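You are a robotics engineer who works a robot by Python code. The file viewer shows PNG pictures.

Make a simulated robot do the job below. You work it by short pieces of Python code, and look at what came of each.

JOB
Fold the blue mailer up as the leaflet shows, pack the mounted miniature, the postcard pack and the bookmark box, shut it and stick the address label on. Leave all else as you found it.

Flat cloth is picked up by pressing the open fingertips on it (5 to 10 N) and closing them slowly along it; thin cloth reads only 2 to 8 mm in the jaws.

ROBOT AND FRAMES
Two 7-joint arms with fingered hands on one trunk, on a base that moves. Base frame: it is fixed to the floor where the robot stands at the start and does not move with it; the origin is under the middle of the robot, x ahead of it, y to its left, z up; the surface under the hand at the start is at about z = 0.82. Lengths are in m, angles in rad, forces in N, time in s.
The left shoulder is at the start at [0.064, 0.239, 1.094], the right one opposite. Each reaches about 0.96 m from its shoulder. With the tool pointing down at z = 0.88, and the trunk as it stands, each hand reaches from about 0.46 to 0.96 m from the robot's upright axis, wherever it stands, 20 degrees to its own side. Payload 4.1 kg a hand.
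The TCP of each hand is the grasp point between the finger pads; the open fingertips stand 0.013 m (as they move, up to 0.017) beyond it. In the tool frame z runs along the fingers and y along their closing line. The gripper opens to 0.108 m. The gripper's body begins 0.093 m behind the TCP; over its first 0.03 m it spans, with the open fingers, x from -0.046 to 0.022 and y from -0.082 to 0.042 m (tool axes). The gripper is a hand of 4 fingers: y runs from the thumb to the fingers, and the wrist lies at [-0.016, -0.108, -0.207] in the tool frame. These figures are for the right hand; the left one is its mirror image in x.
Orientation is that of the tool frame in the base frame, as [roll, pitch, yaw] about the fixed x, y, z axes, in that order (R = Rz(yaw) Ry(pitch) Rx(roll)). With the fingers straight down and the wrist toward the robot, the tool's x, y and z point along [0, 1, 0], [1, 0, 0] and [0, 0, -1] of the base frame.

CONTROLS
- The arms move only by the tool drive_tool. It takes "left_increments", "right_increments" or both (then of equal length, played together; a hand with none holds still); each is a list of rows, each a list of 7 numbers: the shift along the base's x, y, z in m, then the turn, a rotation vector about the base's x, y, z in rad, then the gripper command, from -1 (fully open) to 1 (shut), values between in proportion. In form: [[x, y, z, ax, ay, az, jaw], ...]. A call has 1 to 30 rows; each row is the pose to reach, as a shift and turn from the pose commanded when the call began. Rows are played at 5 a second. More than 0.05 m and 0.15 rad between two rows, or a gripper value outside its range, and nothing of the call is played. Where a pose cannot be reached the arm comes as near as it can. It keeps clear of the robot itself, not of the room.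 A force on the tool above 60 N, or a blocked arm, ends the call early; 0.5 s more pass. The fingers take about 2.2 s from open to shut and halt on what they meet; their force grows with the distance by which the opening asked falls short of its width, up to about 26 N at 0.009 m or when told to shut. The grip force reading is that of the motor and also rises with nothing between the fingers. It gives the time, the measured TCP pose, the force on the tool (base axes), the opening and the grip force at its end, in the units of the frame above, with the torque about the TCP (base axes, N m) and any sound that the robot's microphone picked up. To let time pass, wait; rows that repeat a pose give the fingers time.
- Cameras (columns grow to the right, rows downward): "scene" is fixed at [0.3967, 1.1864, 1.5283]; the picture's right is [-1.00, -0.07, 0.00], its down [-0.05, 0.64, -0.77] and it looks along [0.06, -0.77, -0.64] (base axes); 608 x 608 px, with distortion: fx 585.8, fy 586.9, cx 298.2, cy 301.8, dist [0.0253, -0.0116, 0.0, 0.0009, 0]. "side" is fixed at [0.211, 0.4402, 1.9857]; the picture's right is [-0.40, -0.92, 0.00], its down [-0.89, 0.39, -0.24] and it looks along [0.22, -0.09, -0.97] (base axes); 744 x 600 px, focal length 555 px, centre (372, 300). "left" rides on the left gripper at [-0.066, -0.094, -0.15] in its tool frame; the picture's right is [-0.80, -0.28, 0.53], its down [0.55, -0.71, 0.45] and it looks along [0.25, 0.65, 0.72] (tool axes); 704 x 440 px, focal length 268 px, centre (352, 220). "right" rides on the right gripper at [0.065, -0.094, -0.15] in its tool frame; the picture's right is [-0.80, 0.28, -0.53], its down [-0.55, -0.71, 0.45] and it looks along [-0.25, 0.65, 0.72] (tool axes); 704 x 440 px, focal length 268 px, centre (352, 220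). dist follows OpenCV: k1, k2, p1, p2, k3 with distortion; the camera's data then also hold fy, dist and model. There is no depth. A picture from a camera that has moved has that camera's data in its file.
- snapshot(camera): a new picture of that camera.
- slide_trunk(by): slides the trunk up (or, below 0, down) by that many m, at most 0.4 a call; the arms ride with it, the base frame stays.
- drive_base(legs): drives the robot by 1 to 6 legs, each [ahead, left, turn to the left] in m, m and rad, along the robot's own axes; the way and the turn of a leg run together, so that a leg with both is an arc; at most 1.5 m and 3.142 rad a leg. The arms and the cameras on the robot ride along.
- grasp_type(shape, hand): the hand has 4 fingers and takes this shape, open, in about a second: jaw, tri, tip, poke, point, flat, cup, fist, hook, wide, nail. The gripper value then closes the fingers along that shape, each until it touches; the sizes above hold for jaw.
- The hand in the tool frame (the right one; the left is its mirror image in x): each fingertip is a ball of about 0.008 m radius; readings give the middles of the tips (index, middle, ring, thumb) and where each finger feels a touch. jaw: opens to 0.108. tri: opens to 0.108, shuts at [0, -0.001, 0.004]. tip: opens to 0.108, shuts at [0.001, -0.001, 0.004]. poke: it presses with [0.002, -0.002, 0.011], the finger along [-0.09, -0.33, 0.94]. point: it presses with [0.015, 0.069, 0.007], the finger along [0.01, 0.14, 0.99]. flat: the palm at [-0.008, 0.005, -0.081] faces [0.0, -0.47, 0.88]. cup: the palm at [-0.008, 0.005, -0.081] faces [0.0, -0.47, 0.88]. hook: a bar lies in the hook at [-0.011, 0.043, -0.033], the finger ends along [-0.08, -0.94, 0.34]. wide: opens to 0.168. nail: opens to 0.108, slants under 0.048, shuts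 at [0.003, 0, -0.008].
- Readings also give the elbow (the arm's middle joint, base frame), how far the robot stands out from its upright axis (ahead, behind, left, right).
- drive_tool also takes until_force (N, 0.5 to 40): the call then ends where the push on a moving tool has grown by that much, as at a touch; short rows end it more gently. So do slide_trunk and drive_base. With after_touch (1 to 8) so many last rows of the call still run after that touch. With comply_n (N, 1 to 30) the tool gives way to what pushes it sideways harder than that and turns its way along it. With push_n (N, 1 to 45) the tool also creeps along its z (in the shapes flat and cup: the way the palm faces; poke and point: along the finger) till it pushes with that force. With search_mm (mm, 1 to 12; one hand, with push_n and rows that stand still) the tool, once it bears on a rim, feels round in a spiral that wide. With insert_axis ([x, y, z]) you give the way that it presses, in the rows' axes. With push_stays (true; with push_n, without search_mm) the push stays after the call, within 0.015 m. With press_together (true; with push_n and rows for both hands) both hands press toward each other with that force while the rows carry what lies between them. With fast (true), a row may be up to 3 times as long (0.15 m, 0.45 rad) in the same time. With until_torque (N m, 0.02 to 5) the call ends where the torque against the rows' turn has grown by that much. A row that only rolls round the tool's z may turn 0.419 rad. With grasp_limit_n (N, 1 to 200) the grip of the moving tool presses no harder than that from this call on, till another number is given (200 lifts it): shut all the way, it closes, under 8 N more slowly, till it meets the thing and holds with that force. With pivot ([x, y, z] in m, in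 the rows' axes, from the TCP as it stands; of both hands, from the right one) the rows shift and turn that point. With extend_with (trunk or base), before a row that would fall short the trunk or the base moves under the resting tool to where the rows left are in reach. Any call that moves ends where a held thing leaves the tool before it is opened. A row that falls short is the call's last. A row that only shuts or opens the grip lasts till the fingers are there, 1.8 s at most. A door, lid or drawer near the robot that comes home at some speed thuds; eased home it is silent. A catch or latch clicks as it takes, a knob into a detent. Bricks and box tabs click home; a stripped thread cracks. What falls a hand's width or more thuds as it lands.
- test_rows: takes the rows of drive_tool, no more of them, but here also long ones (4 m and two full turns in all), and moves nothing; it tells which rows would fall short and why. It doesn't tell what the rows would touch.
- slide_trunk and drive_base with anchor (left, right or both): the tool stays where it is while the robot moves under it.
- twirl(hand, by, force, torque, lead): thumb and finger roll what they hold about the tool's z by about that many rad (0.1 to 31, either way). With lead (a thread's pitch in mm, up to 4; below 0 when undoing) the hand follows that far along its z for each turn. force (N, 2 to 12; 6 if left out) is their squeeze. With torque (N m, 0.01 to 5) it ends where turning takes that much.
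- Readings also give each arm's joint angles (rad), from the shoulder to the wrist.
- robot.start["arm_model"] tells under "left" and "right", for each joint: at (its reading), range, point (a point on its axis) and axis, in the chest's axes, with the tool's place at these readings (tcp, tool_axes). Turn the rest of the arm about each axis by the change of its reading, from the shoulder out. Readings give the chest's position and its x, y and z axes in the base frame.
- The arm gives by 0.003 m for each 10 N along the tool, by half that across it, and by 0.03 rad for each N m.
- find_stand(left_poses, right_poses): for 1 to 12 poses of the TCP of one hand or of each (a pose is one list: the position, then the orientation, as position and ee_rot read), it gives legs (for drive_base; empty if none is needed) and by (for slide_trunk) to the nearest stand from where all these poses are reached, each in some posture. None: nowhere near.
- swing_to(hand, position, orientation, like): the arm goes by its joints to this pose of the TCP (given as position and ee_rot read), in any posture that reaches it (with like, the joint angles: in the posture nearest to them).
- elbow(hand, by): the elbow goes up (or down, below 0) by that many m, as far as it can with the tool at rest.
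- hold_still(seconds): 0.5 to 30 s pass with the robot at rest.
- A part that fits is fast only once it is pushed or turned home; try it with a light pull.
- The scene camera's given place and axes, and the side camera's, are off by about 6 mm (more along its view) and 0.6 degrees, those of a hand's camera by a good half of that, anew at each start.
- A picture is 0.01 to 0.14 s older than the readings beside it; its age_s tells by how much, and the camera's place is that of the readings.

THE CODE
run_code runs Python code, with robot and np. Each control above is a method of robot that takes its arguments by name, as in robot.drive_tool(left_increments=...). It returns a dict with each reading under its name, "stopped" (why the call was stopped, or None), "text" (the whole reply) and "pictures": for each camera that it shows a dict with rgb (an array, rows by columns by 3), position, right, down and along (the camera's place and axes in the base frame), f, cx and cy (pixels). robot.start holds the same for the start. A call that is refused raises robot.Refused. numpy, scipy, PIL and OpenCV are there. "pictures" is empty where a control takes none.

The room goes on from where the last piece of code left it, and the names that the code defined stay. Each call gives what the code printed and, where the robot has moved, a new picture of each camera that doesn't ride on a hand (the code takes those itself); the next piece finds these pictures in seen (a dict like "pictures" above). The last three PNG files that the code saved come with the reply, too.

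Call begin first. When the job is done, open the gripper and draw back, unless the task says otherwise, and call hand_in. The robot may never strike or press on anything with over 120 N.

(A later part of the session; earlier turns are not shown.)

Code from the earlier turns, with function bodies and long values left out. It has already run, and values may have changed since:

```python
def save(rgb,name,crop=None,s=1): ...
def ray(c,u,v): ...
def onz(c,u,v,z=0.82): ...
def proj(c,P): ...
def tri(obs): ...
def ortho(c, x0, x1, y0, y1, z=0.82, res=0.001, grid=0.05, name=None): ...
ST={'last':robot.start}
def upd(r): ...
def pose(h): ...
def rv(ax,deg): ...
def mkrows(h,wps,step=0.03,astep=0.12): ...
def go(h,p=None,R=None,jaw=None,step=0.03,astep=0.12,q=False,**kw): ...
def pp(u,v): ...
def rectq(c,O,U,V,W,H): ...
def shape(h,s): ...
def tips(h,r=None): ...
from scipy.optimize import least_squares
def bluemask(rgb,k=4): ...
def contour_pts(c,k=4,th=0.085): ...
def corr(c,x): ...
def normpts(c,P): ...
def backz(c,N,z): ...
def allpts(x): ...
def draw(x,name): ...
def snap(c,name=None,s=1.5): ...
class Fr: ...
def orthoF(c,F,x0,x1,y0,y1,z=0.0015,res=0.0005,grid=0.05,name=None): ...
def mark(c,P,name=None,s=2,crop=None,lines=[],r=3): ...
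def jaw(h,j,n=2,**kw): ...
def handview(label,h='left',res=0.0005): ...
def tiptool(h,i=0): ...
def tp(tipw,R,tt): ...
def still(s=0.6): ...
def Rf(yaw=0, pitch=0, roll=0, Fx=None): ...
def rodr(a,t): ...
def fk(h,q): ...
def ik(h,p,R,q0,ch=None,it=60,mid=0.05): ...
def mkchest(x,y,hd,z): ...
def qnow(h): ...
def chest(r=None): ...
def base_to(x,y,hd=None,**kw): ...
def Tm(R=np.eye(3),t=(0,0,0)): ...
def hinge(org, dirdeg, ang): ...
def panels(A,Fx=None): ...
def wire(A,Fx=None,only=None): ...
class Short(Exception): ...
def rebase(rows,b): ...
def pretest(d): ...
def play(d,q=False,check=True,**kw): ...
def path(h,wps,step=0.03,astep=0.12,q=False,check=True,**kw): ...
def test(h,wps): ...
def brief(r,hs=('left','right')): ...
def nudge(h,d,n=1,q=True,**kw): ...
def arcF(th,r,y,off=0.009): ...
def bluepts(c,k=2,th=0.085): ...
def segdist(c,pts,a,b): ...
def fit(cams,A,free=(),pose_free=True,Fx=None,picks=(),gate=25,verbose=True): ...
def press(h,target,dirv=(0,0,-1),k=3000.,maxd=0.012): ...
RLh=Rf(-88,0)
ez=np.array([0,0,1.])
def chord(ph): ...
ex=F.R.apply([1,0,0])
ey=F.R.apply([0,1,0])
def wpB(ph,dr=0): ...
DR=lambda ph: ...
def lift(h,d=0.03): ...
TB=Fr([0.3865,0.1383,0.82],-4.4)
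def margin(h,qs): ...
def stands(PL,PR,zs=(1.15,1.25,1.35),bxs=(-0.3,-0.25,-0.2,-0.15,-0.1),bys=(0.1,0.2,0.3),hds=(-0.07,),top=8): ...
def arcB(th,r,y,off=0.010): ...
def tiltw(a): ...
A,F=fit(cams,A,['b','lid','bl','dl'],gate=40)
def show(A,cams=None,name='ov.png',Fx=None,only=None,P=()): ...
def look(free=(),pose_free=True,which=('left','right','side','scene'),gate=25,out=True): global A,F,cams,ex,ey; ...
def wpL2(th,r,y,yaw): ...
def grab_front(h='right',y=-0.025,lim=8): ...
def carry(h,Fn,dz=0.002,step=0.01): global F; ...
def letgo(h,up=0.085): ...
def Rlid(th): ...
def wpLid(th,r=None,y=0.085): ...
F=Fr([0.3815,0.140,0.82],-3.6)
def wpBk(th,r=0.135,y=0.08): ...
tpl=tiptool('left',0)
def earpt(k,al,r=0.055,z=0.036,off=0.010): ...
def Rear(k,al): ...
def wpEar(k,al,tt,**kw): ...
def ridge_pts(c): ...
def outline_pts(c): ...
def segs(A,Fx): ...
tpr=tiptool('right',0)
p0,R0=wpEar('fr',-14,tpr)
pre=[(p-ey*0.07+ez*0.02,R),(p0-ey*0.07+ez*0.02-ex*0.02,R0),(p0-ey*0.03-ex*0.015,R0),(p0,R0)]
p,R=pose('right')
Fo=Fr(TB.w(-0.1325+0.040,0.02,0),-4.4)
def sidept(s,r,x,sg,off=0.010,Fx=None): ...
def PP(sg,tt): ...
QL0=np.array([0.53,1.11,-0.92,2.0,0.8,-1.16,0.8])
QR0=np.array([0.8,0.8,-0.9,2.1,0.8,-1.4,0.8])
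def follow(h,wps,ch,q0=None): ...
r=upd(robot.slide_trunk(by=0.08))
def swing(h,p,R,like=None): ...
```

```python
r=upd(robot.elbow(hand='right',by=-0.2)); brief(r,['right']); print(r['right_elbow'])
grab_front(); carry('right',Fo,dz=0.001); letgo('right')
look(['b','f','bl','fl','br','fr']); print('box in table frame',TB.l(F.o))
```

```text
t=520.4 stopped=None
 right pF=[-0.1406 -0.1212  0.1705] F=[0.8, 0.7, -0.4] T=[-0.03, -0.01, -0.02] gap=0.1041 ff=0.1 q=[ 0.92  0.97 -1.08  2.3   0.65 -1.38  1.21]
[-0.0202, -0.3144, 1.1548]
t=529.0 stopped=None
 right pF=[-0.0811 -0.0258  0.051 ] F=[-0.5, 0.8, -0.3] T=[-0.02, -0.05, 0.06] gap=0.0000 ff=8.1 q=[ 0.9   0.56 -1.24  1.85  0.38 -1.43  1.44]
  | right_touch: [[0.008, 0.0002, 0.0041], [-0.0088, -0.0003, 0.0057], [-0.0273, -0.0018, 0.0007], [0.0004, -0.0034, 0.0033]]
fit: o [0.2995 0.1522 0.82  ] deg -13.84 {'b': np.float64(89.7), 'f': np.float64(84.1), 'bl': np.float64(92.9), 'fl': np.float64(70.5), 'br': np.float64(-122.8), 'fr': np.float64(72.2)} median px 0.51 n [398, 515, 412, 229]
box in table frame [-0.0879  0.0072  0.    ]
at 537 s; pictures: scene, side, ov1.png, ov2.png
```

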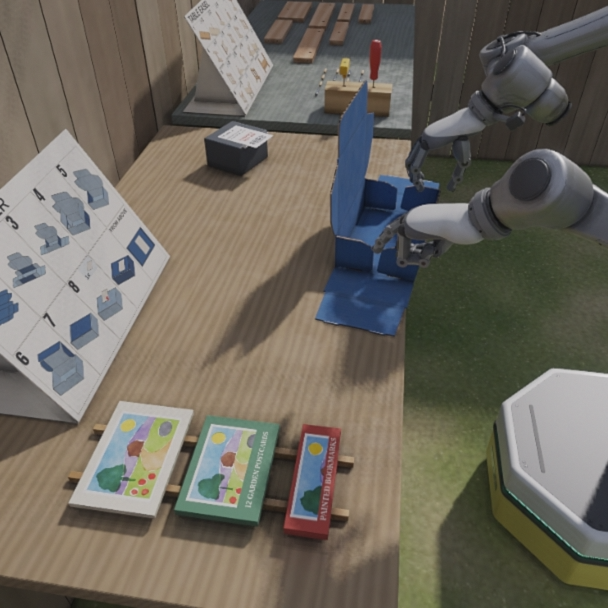

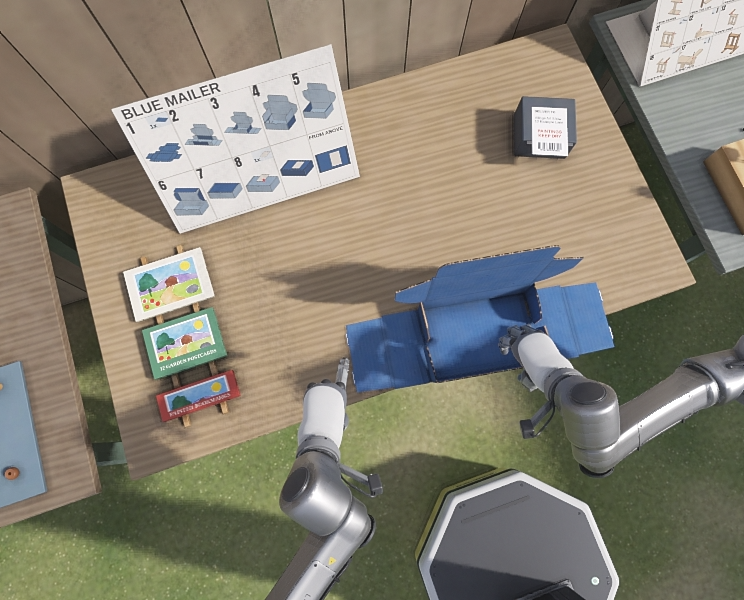

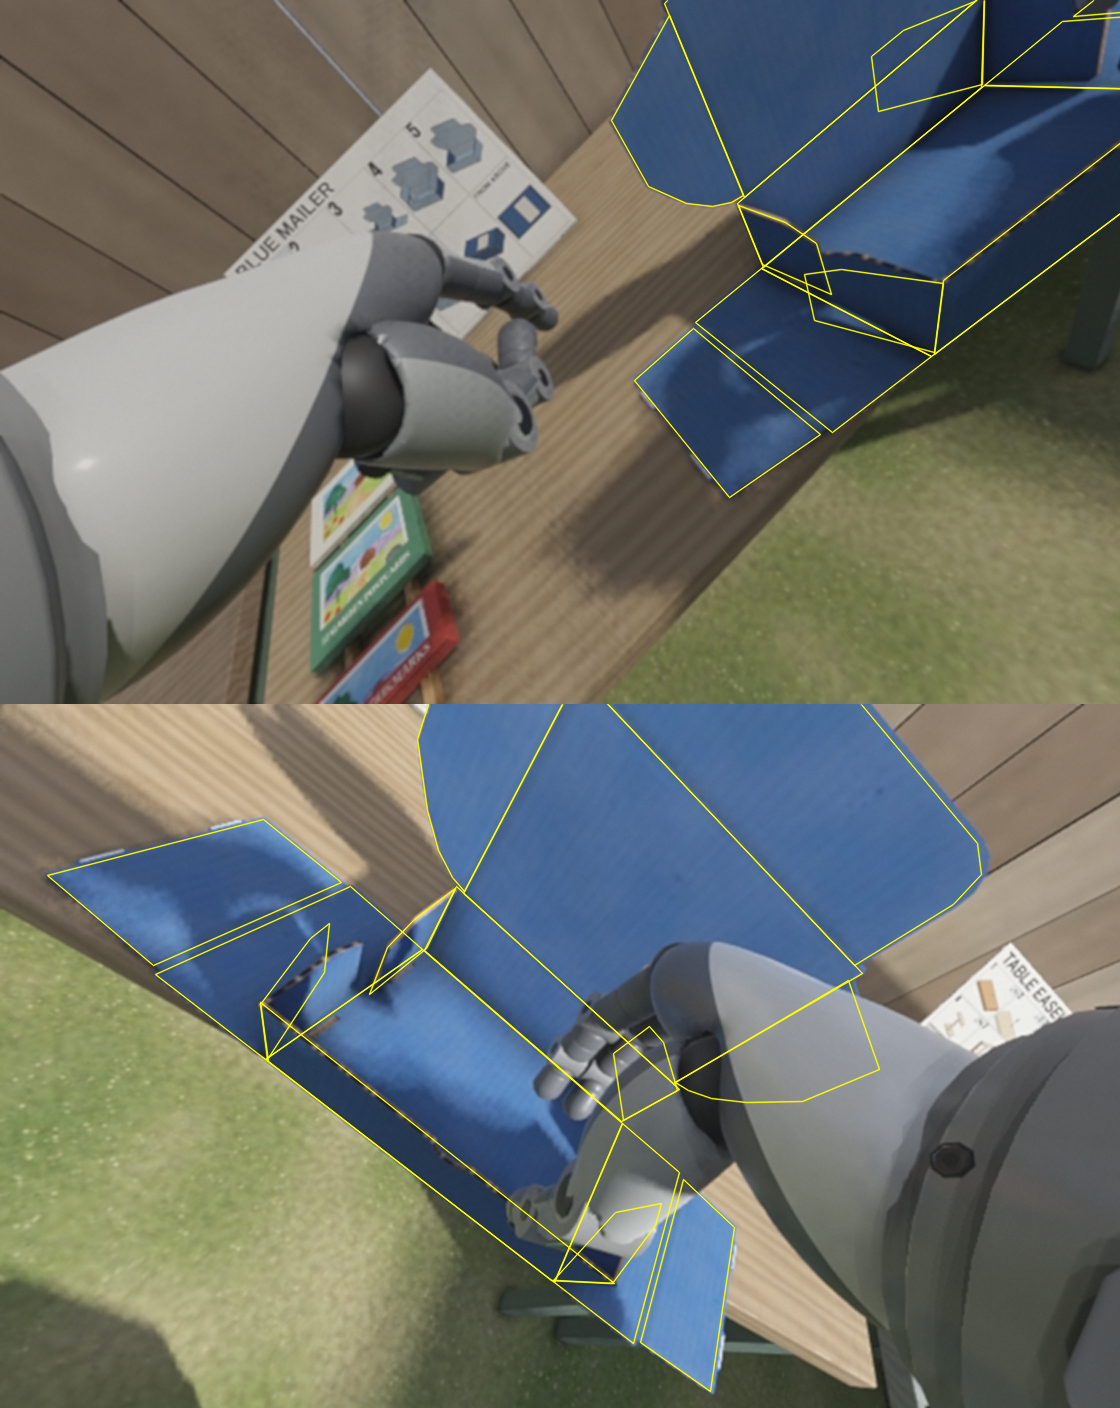

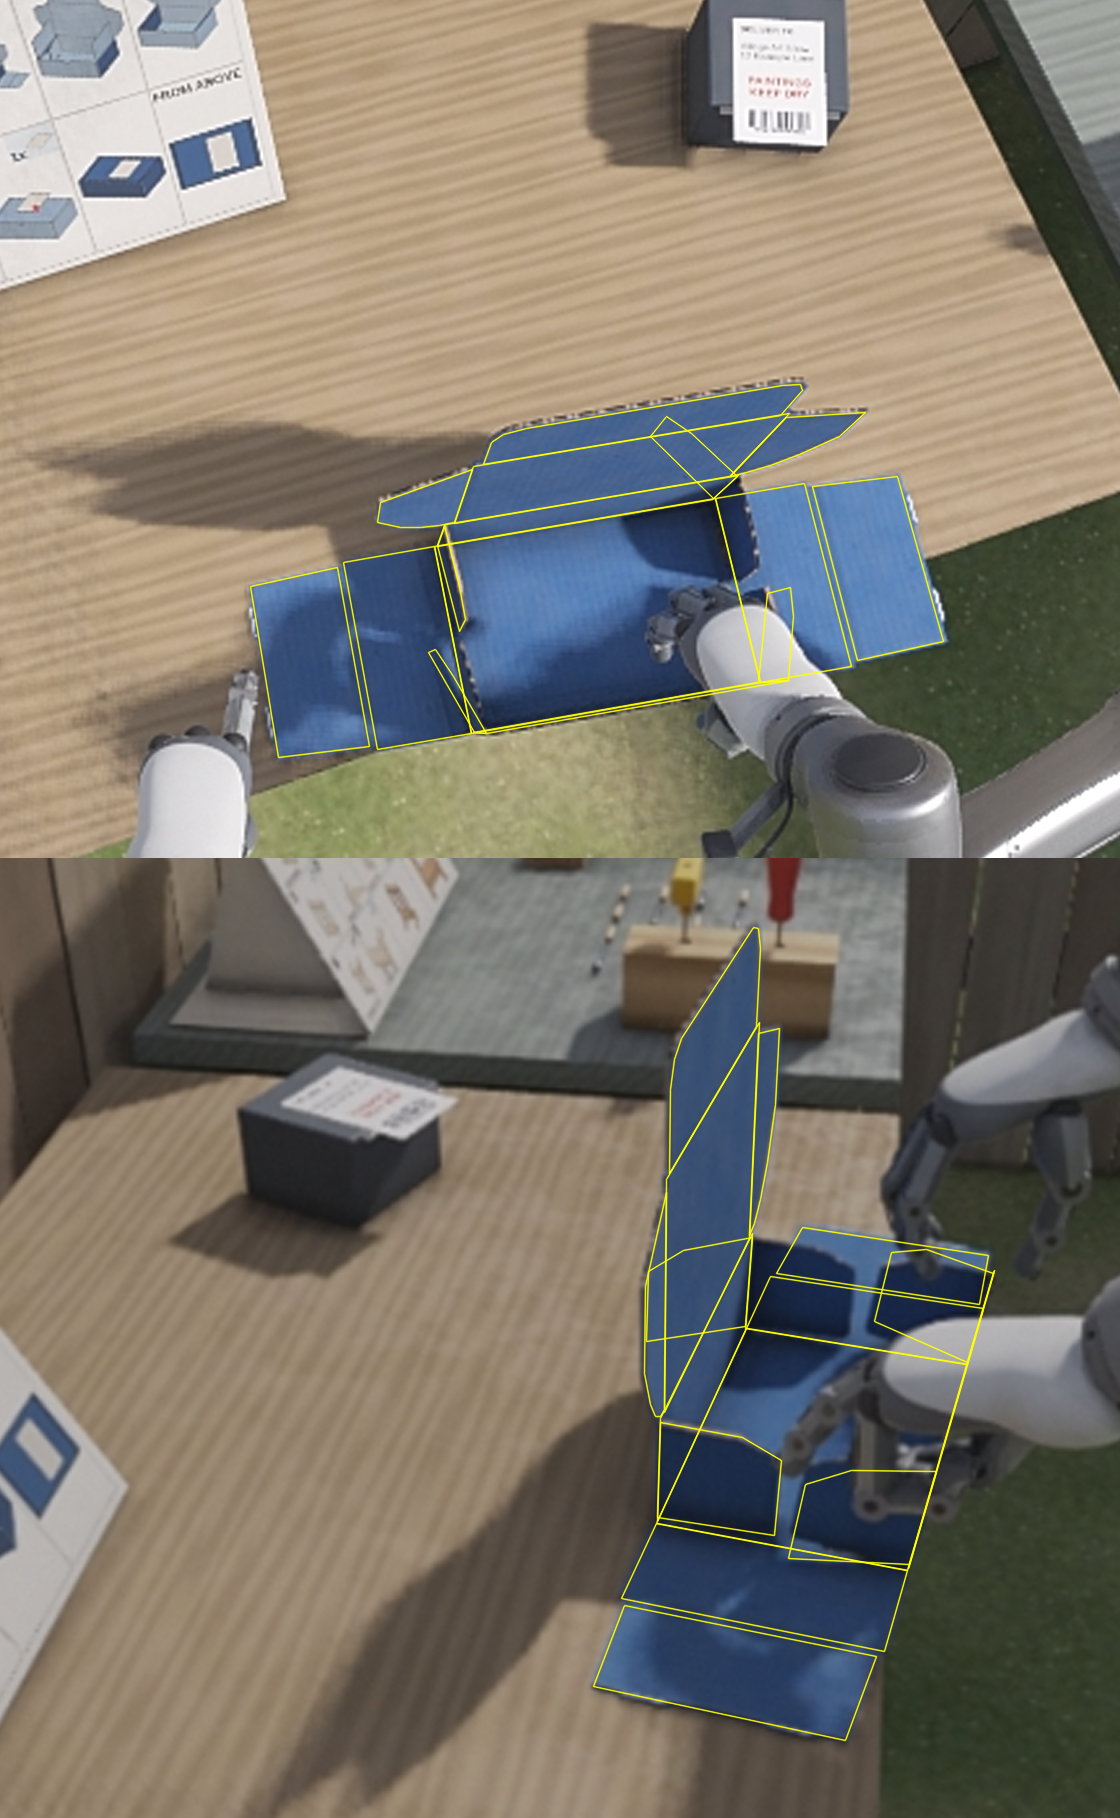

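```python
A.update(bl=91,fl=86,br=88,fr=89)
def fit(cams,A,free=(),pose_free=True,Fx=None,picks=(),gate=25,verbose=True):
    Fx=Fx or F; free=list(free)
    def unpack(v):
        A2=dict(A); A2.update({k:float(v[3+i]) for i,k in enumerate(free)})
        return A2,(Fr(Fx.o+[v[0]/1000,v[1]/1000,0],Fx.deg+v[2]) if pose_free else Fx)
    ALL=[outline_pts(c) for c in cams]
    v0=np.array([0,0,0]+[A.get(k,0) for k in free],float); v=v0.copy()
    def res(v):
        A2,F2=unpack(v); a,b=segs(A2,F2); r=[segdist(c,p,a,b) for c,p in zip(cams,PT) if len(p)]
        if picks:
            T=panels(A2,F2)[0]
            for c,k,uv,px in picks: r.append(3*(proj(c,(T[k]@[uv[0],uv[1],0,1])[:3])[0]-px))
        return np.concatenate(r+[v[:3]*0.01,np.repeat((v[3:]-v0[3:])*0.1,4)])
    stages=([(6,True),(2,True)] if pose_free and free else [])+[(4,False),(2,False),(0.8,False)]
    for fs,only in stages:
        a,b=segs(*unpack(v)); PT=[p[segdist(c,p,a,b)<gate] if len(p) else p for c,p in zip(cams,ALL)]
        if only: s=least_squares(lambda w:res(np.concatenate([w,v[3:]])),v[:3],loss='cauchy',f_scale=fs,max_nfev=15); v[:3]=s.x
        else: s=least_squares(res,v,loss='cauchy',f_scale=fs,max_nfev=20); v=s.x
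    A2,F2=unpack(v)
    if verbose: print('fit: o',F2.o,'deg %.2f'%F2.deg,{k:round(A2[k],1) for k in free},'median px %.2f'%np.median(np.abs(s.fun)),'n',[len(p) for p in PT])
    return A2,F2
path('right',[(F.w(-0.2,-0.12,0.13),Rf(15,20))],q=True); shape('right','point')
shape('left','jaw'); jaw('left',-0.4,2)
RLh=Rf(-78,0)
path('left',[(F.w(-0.05,0.12,0.16),Rf(-50,0)),(F.w(0.0,0.035,0.12),RLh)],q=True)
look(['b','f'],out=False)
path('left',[(F.w(0.0,0.035,0.019),RLh)],step=0.015,q=True); press('left',18,maxd=0.016); print(F.l(tips('left')))
still(); tpr=tiptool('right',0); R1=Rf(12,40)
path('right',[(tp(arcF(70,0.056,-0.05),R1,tpr),R1)],q=True)
path('right',[(tp(arcF(t,0.056,-0.05),R1,tpr),R1) for t in (80,87,92,95,85,70)],step=0.004,q=True); still()
A['f']=89; look(['b','f','bl','fl','br','fr'])
```

```text
right hand would fall short: row 6 (row 6: the arm would meet the robot's body; short by 0.003 m and 0.0 rad; the last pose is in reach with the trunk moved by 0.05 m; with extend_with the robot looks for a place from which the rows are in reach)
right fingertips at the last pose, as now bent (base frame): [[0.103, 0.092, 0.956], [0.104, 0.074, 0.956], [0.103, 0.055, 0.96], [0.048, 0.08, 0.937]]
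Traceback (most recent call last):
  File "code64", line 24, in <module>
    path('right',[(F.w(-0.2,-0.12,0.13),Rf(15,20))],q=True); shape('right','point')
    ~~~~^^^^^^^^^^^^^^^^^^^^^^^^^^^^^^^^^^^^^^^^^^^^^^^^^^^
  File "code21", line 25, in path
    return play({h:mkrows(h,wps,step,astep)},q,check,**kw)
  File "code21", line 13, in play
    if not ok: print(t); raise Short('not moved')
                         ^^^^^^^^^^^^^^^^^^^^^^^^
Short: not moved
at 537 s; pictures: scene, side
```

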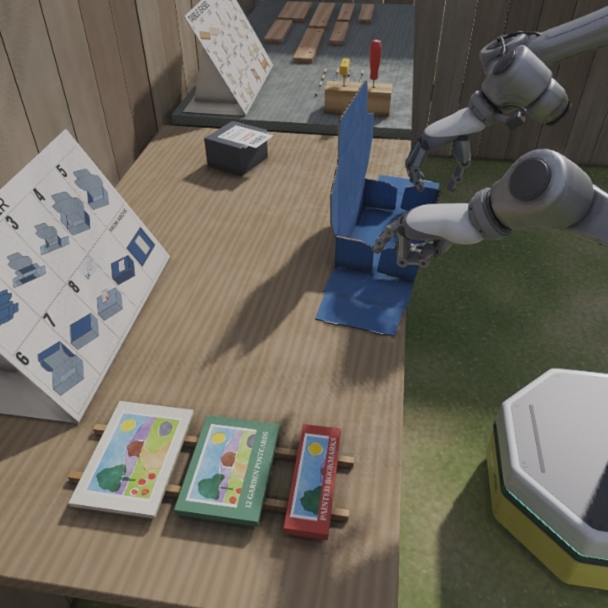

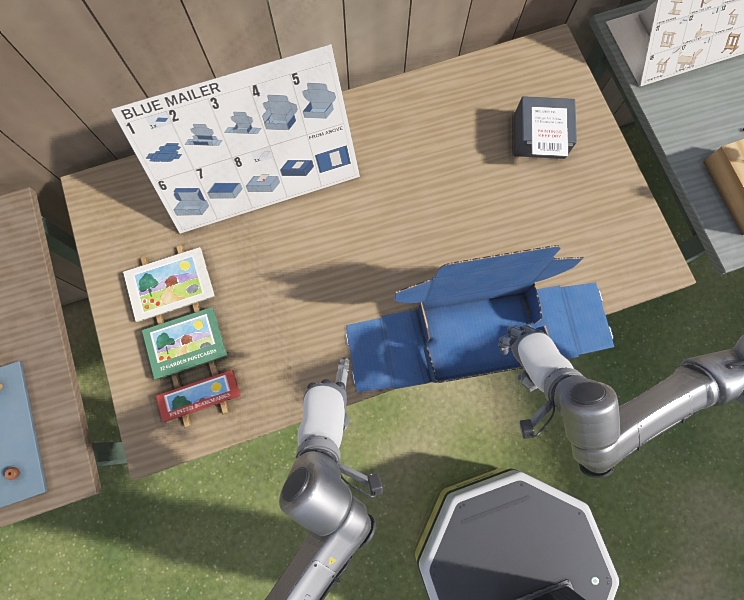

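```python
path('right',[(F.w(-0.16,-0.13,0.13),Rf(50,15))],q=True); shape('right','point')
shape('left','jaw'); jaw('left',-0.4,2)
RLh=Rf(-78,0)
path('left',[(F.w(-0.05,0.12,0.16),Rf(-50,0)),(F.w(0.0,0.035,0.12),RLh)],q=True)
look(['b','f'],out=False)
path('left',[(F.w(0.0,0.035,0.019),RLh)],step=0.015,q=True); press('left',18,maxd=0.016); print(F.l(tips('left')))
still(); tpr=tiptool('right',0); R1=Rf(40,22)
path('right',[(tp(arcF(66,0.056,-0.07)+ez*0.05-ex*0.02,R1,tpr),R1),(tp(arcF(66,0.056,-0.07),R1,tpr),R1)],q=True)
path('right',[(tp(arcF(t,0.056,-0.07),R1,tpr),R1) for t in (80,87,92,94,85,70)],step=0.004,q=True); still()
A['f']=89; look(['b','f','bl','fl','br','fr'])
```

```text
right point tips [[0.0156, 0.0693, -0.0005], [-0.0112, -0.0091, -0.0533], [-0.0267, -0.0119, -0.0606], [0.0105, 0.0362, -0.0293]] gap 0.0001
left jaw tips [[-0.0094, 0.0613, 0.0041], [0.0093, 0.0584, 0.0055], [0.0276, 0.0569, 0.0014], [0.0073, -0.0583, 0.0034]] gap 0.1032
fit: o [0.2996 0.1519 0.82  ] deg -13.91 {'b': 90.0, 'f': 84.7} median px 0.61 n [606, 457, 390, 225]
left press 17.3 N after 0.0129 ['left_touch: [[-0.0126, 0.0439, 0.0128], [0.0136, 0.0456, 0.0128], -, [0.001, -0.0468, 0.0122]]']
[[ 0.0018 -0.0058  0.0112]
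 [ 0.022  -0.0059  0.0115]
 [ 0.0393 -0.0025  0.0145]
 [-0.0028  0.0779  0.0121]]
fit: o [0.2983 0.1515 0.82  ] deg -13.54 {'b': 89.5, 'f': 91.2, 'bl': 118.8, 'fl': -109.0, 'br': 94.2, 'fr': 88.9} median px 0.67 n [480, 474, 368, 253]
at 561 s; pictures: scene, side, ov1.png, ov2.png
```

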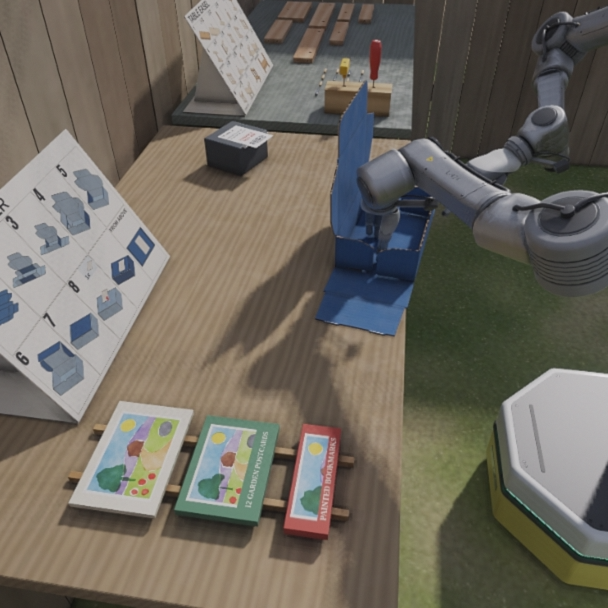

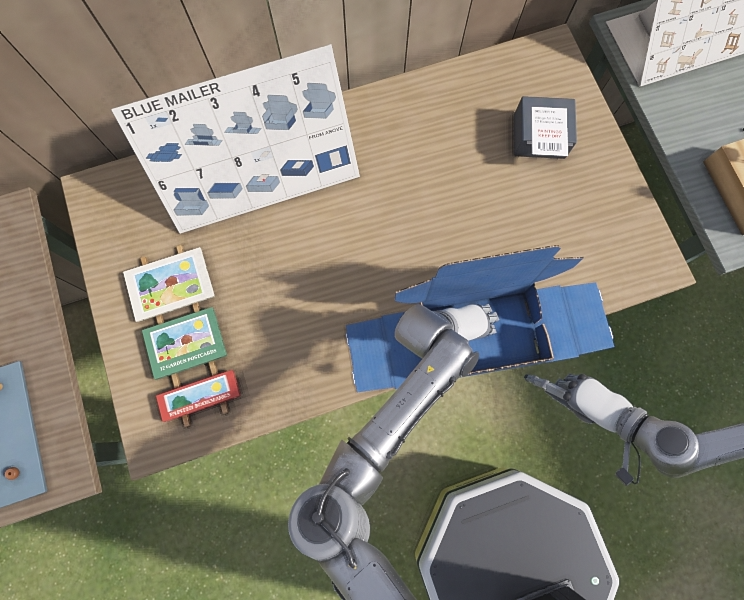

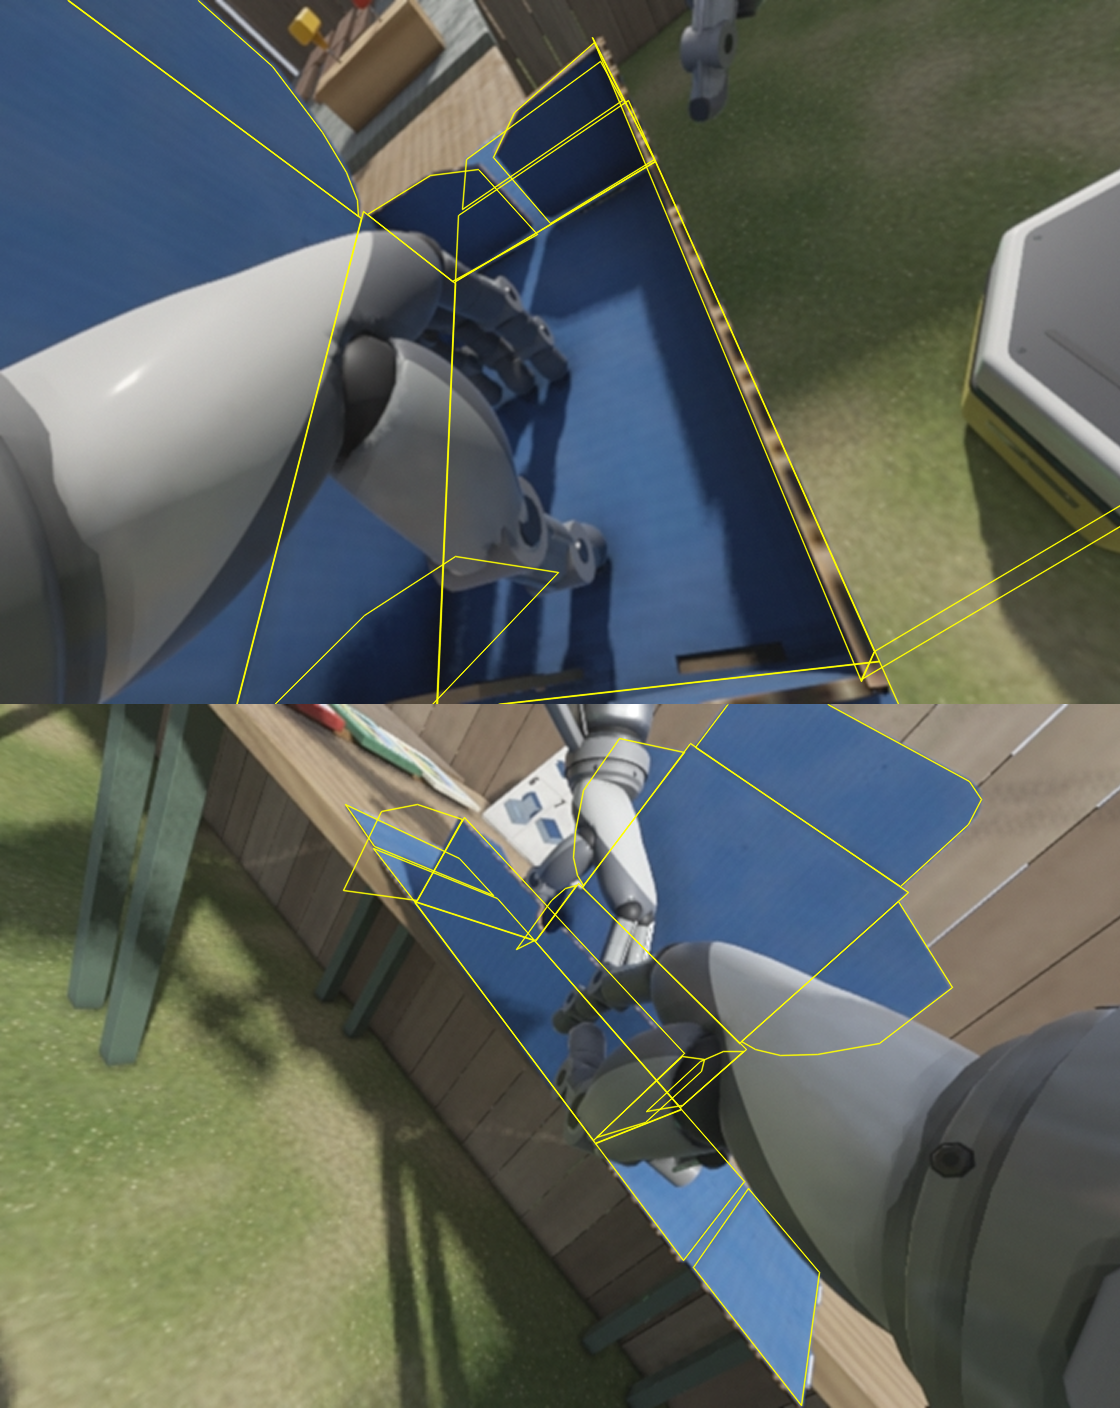

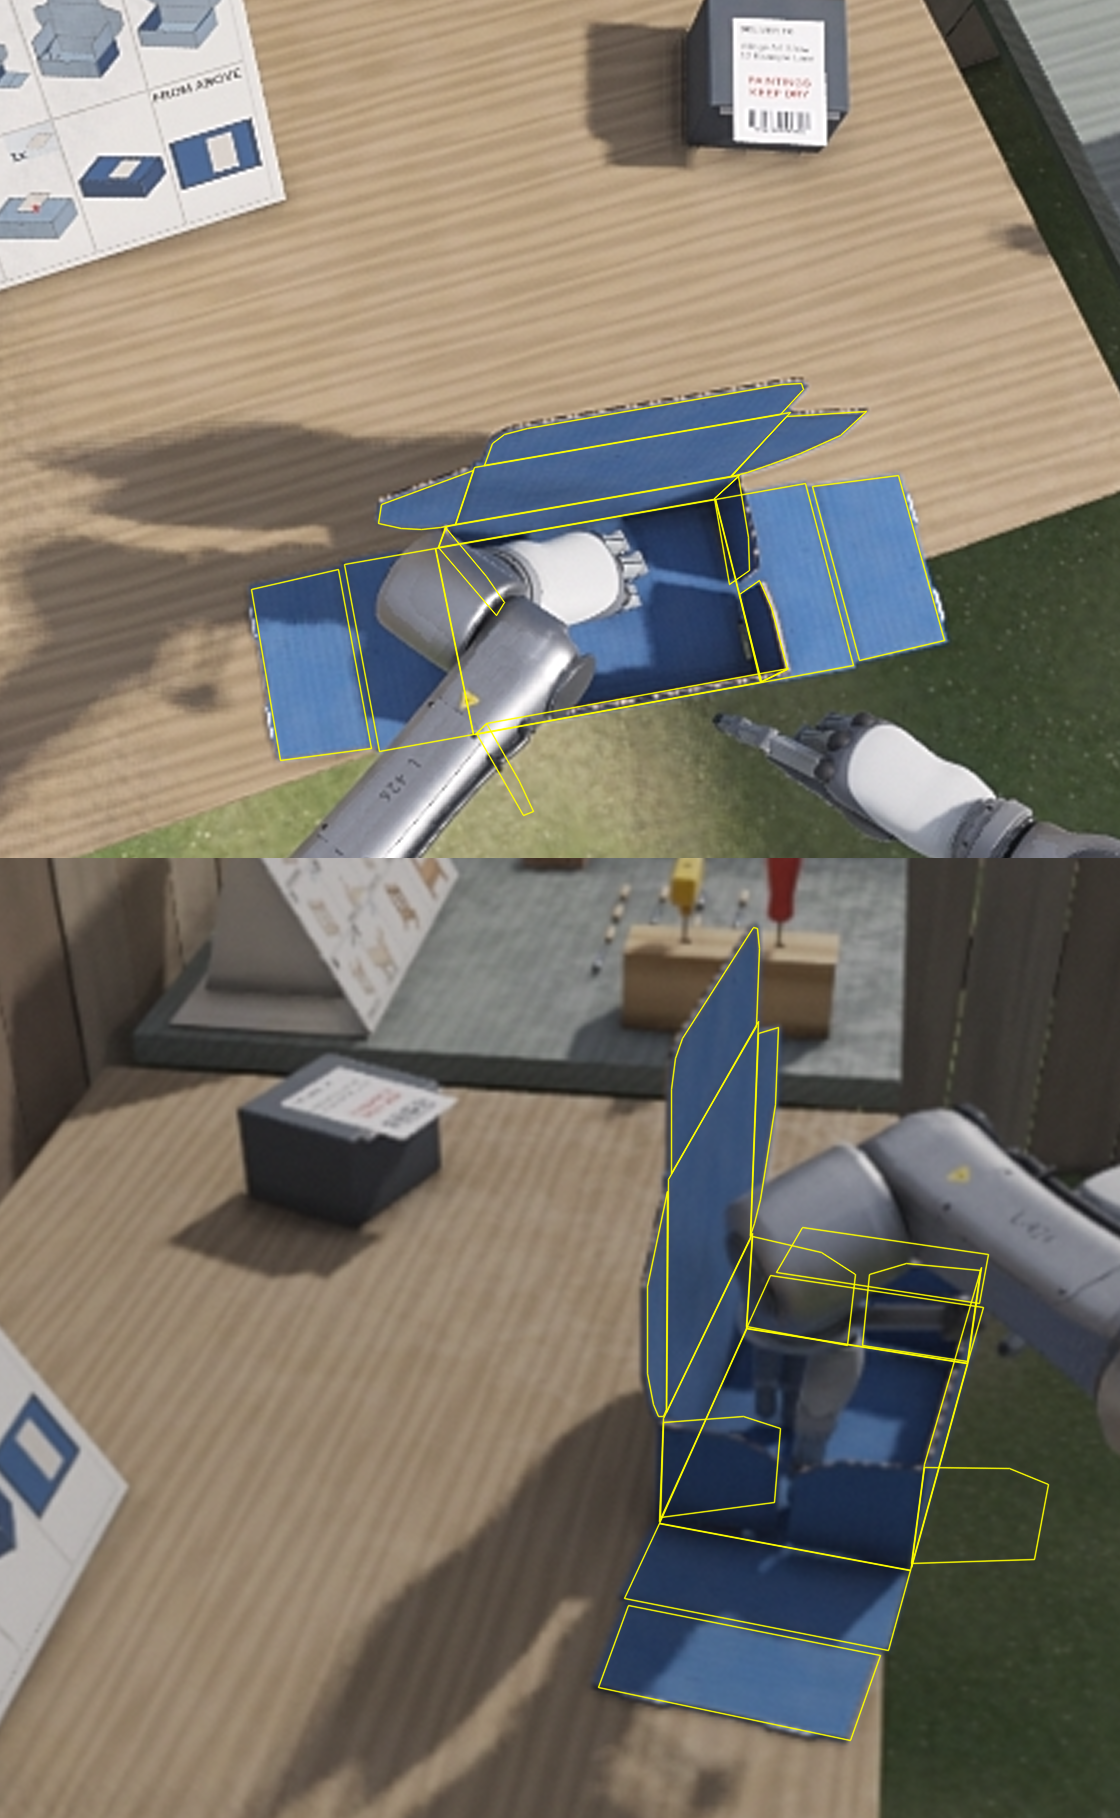

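```python
A.update(bl=91,fl=86,br=89,fr=89)
_ls=least_squares
import inspect
def fit(cams,A,free=(),pose_free=True,Fx=None,picks=(),gate=25,verbose=True,lim=25):
    Fx=Fx or F; free=list(free)
    def unpack(v):
        A2=dict(A); A2.update({k:float(v[3+i]) for i,k in enumerate(free)})
        return A2,(Fr(Fx.o+[v[0]/1000,v[1]/1000,0],Fx.deg+v[2]) if pose_free else Fx)
    ALL=[outline_pts(c) for c in cams]
    v0=np.array([0,0,0]+[A.get(k,0) for k in free],float); v=v0.copy(); bd=np.array([80,80,30]+[lim]*len(free),float)
    def res(v):
        A2,F2=unpack(v); a,b=segs(A2,F2); r=[segdist(c,p,a,b) for c,p in zip(cams,PT) if len(p)]
        if picks:
            T=panels(A2,F2)[0]
            for c,k,uv,px in picks: r.append(3*(proj(c,(T[k]@[uv[0],uv[1],0,1])[:3])[0]-px))
        return np.concatenate(r+[v[:3]*0.01,np.repeat((v[3:]-v0[3:])*0.03,60)])
    stages=([(6,True),(2,True)] if pose_free and free else [])+[(4,False),(2,False),(0.8,False)]
    for fs,only in stages:
        a,b=segs(*unpack(v)); PT=[p[segdist(c,p,a,b)<gate] if len(p) else p for c,p in zip(cams,ALL)]
        if only: s=least_squares(lambda w:res(np.concatenate([w,v[3:]])),v[:3],loss='cauchy',f_scale=fs,max_nfev=15); v[:3]=np.clip(s.x,-bd[:3]*.99,bd[:3]*.99)
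        else:
            s=least_squares(lambda w:res(v0+w-1),np.clip(v-v0,-bd*.999,bd*.999)+1,bounds=(1-bd,1+bd),loss='cauchy',f_scale=fs,max_nfev=25); v=v0+s.x-1
    A2,F2=unpack(v)
    if verbose: print('fit: o',F2.o,'deg %.2f'%F2.deg,{k:round(A2[k],1) for k in free},'median px %.2f'%np.median(np.abs(s.fun[:sum(len(p) for p in PT)])),'n',[len(p) for p in PT])
    return A2,F2
def wpSide(s,sg,tt,r=0.128,x=-0.052):
    R=Rf(-sg*np.interp(s,[0,90],[22,30]),40); return (tp(sidept(s,r,x,sg),R,tt),R)
p0,R0=wpSide(-8,-1,tpr)
pre=[(p0-ex*0.07+ez*0.03,R0),(p0-ex*0.06,R0),(p0,R0)]
if test('right',pre+[wpSide(s,-1,tpr) for s in range(0,100,15)]):
    path('right',pre,step=0.015,q=True); r=still(); print(r.get('right_touch'),F.l(tips('right')[0]))
    path('right',[wpSide(s,-1,tpr) for s in (0,10,20,30,40,50)],step=0.008,q=True); r=still(); brief(r)
    A.update(sr=48,ir=15); look(['sr','ir','f','b'])
```

```text
every row is in reach
None [-0.0488 -0.2453 -0.0254]
t=570.4 stopped=None
 left pF=[0.0037 0.037  0.0147] F=[0.4, 1.4, 17.8] T=[-0.08, 0.08, -0.03] gap=0.0707 ff=0.1 q=[ 0.99  0.61 -1.14  1.53  1.5  -0.93 -0.6 ]
 right pF=[-0.0909 -0.2443  0.0479] F=[0.3, -1.6, 0.3] T=[0.03, 0.02, -0.01] gap=0.1039 ff=0.0 q=[ 0.35  1.22 -1.32  2.05 -1.11 -0.84  2.16]
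  | left_touch: [[-0.0133, 0.044, 0.0125], [0.0139, 0.0449, 0.0129], -, [0.0014, -0.0471, 0.0124]]
  | right_touch: [[0.0205, 0.0692, -0.0192], -, -, -]
fit: o [0.2986 0.1505 0.82  ] deg -13.72 {'sr': 44.4, 'ir': 16.0, 'f': 90.6, 'b': 89.6} median px 0.70 n [540, 527, 407, 278]
at 570 s; pictures: scene, side, ov1.png, ov2.png
```

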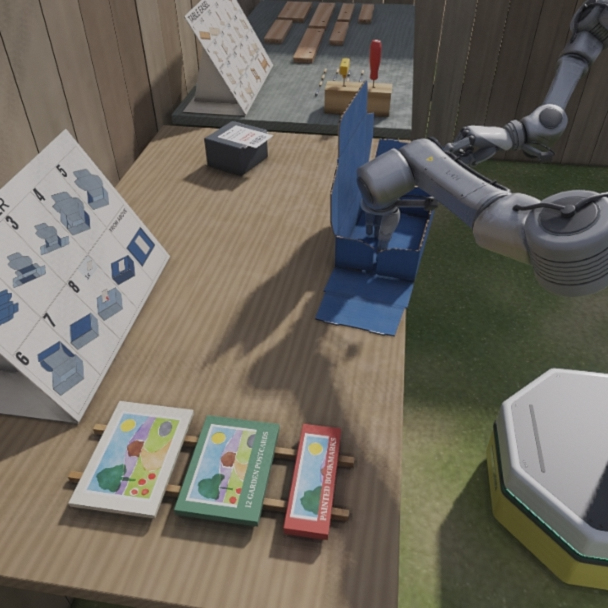

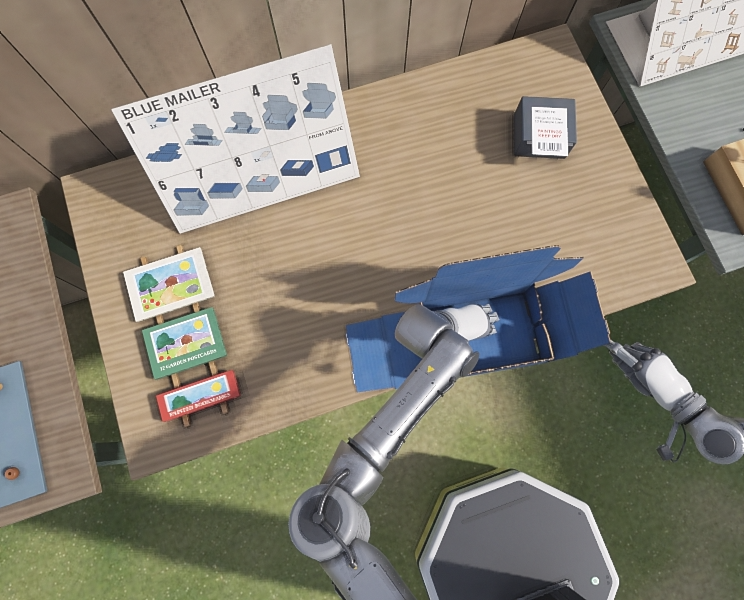

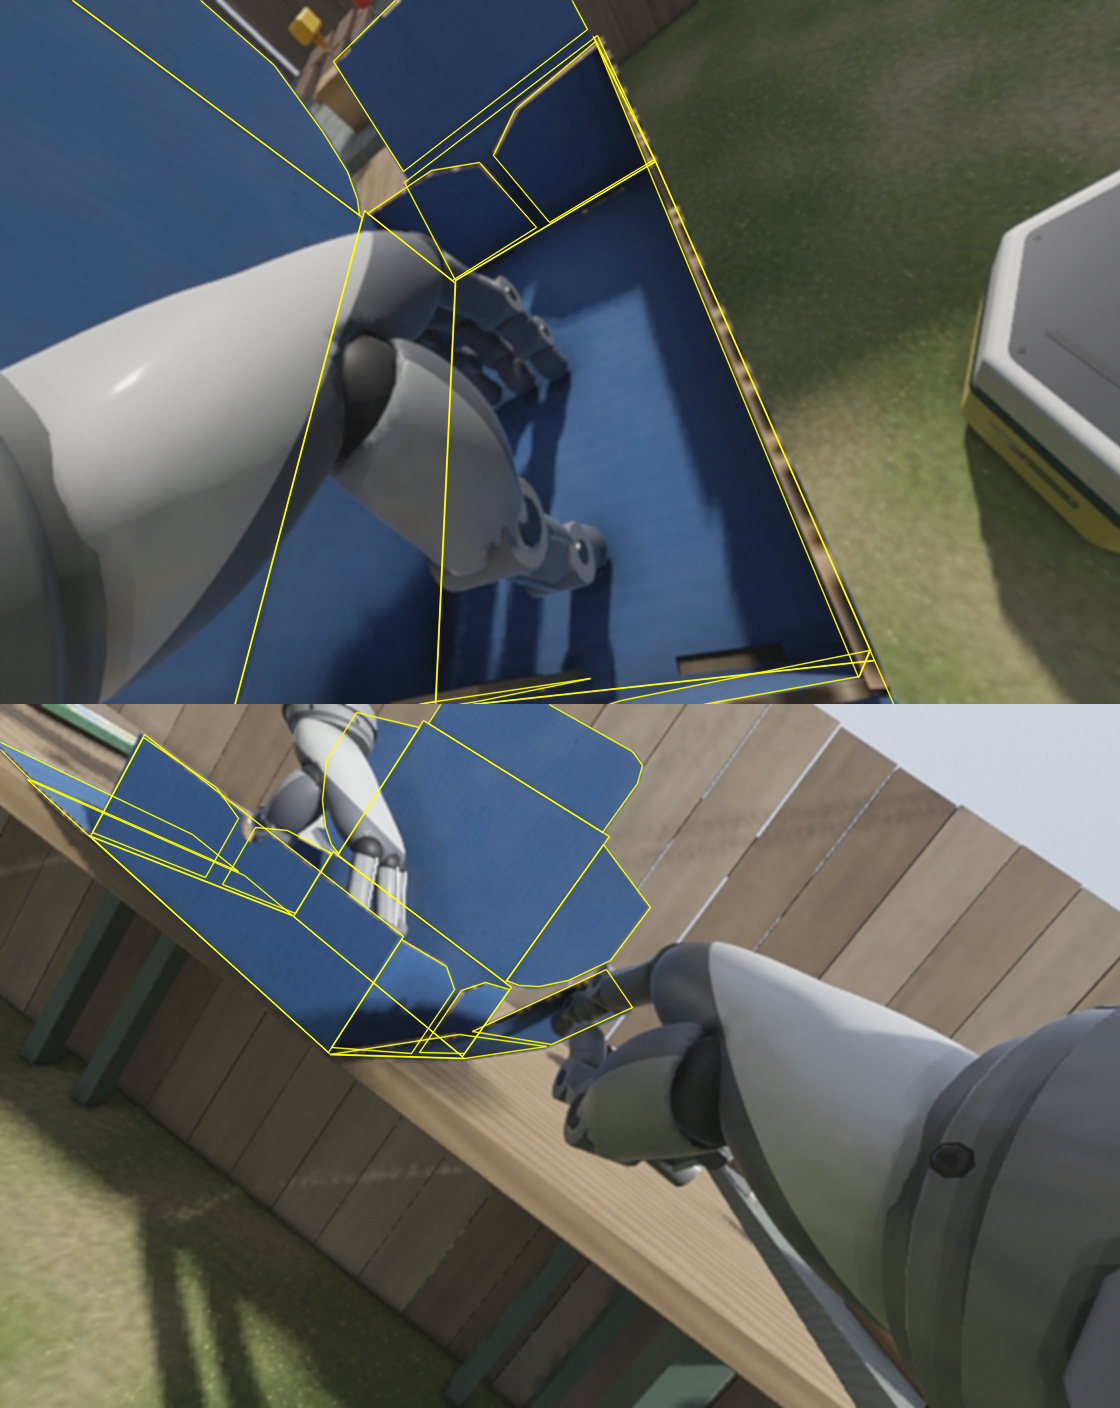

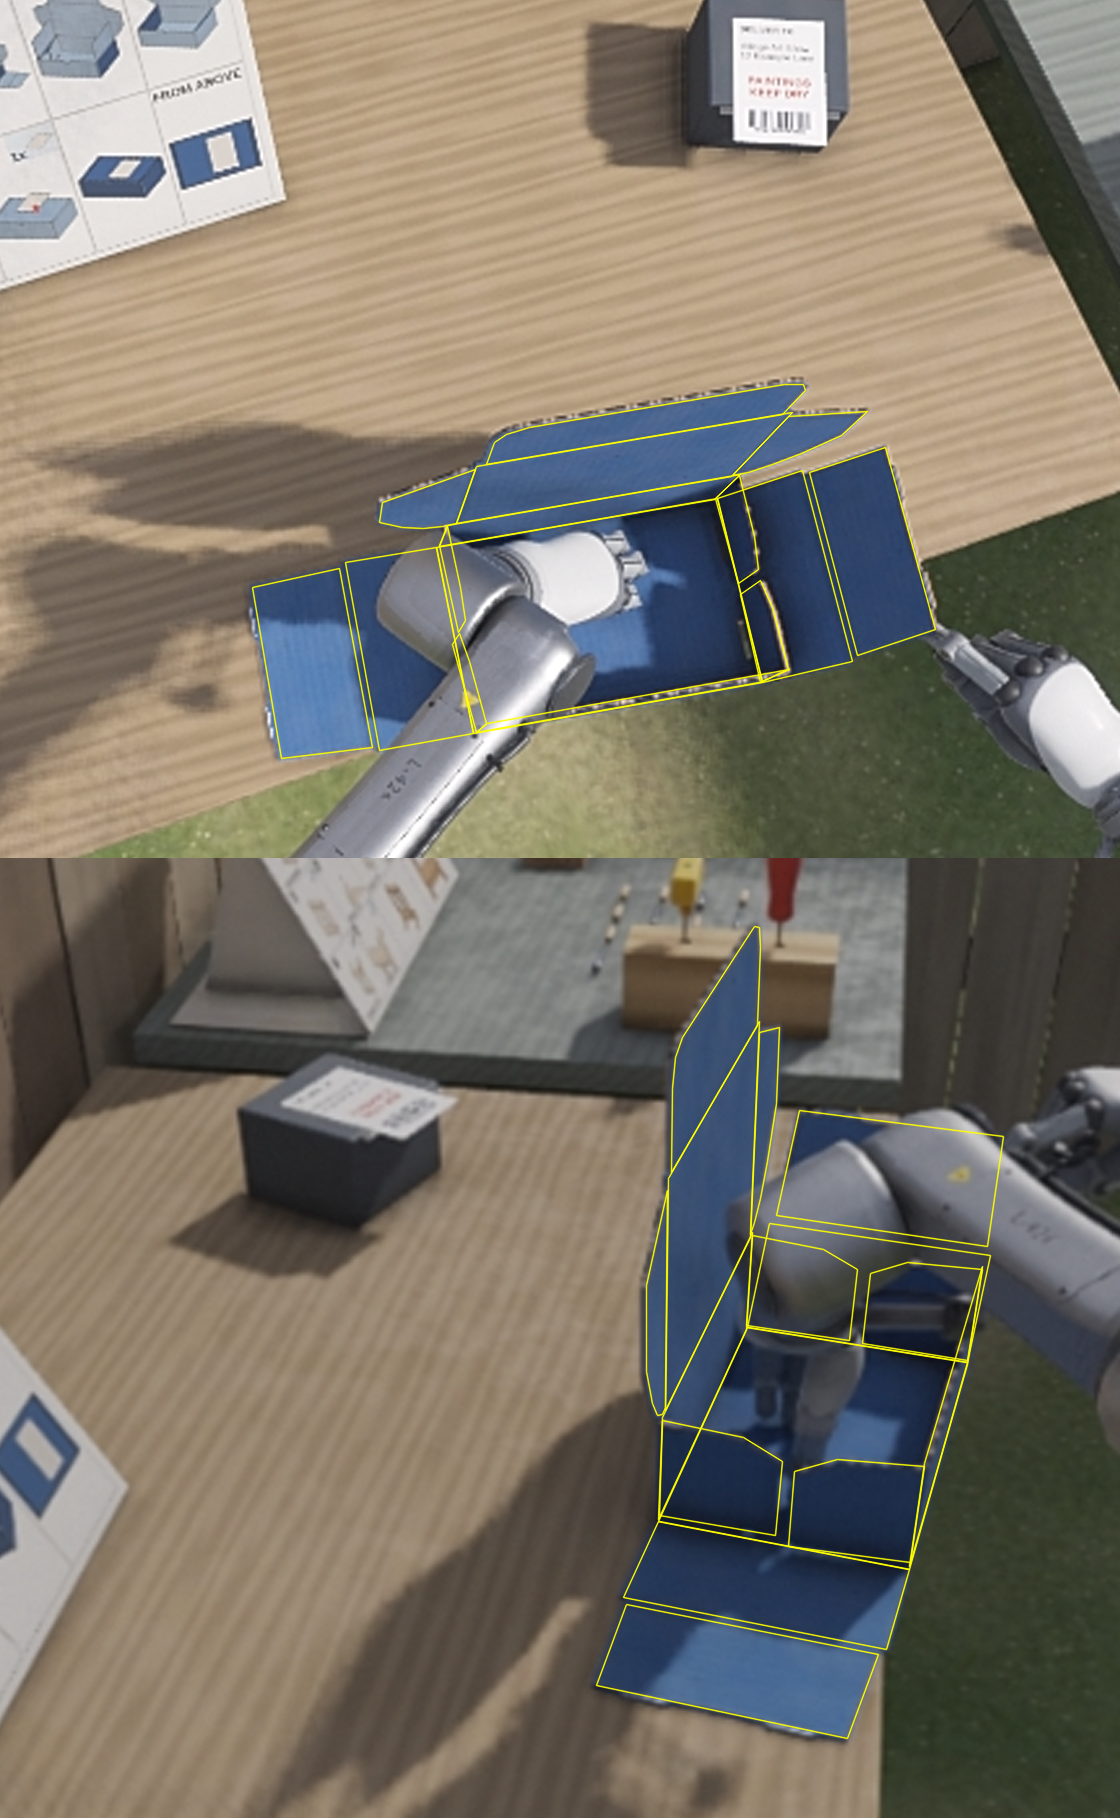

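```python
def rollpt(th,d,x,sg,off=0.010,s=90):
    a=dict(A); k='il' if sg>0 else 'ir'; a[k]=th; a['sl' if sg>0 else 'sr']=s
    T=panels(a)[0][k]; return (T@[d,-sg*x,-off,1])[:3]
print(F.l(rollpt(90,0.05,-0.04,-1)),F.l(rollpt(0,0.05,-0.04,-1)))
def wpS2(s,th,sg,tt,x,yaw,d=0.046):
    R=Rf(-sg*yaw,40); return (tp(rollpt(th,d,x,sg,s=s),R,tt),R)
path('right',[wpS2(55,16,-1,tpr,-0.048,32),wpS2(65,16,-1,tpr,-0.044,40),wpS2(75,16,-1,tpr,-0.04,48),wpS2(84,17,-1,tpr,-0.037,55),wpS2(90,20,-1,tpr,-0.035,60),wpS2(90,35,-1,tpr,-0.035,60),wpS2(90,50,-1,tpr,-0.035,60)],step=0.008,q=True); r=still(); brief(r)
A.update(sr=89,ir=50); look(['sr','ir','f','b'])
```

```text
[-0.04   -0.065   0.0915] [-0.04   -0.129   0.1332]
t=576.1 stopped=None
 left pF=[0.003  0.0379 0.0147] F=[0.1, 2.1, 16.6] T=[-0.14, 0.11, -0.02] gap=0.0709 ff=0.6 q=[ 0.99  0.61 -1.14  1.53  1.5  -0.93 -0.6 ]
 right pF=[-0.0472 -0.1386  0.0778] F=[1.0, -1.8, 2.4] T=[0.16, -0.05, -0.06] gap=0.0000 ff=0.0 q=[ 0.18  0.82 -0.58  1.77 -1.17  0.31  1.9 ]
  | left_touch: [[-0.0129, 0.0444, 0.0128], [0.0129, 0.0452, 0.0132], -, [0.0013, -0.047, 0.012]]
  | right_touch: [[0.0198, 0.0742, 0.005], -, -, -]
fit: o [0.2987 0.1504 0.82  ] deg -13.75 {'sr': 90.0, 'ir': 48.3, 'f': 90.4, 'b': 89.8} median px 0.61 n [491, 428, 244, 258]
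at 576 s; pictures: scene, side, ov1.png, ov2.png
```

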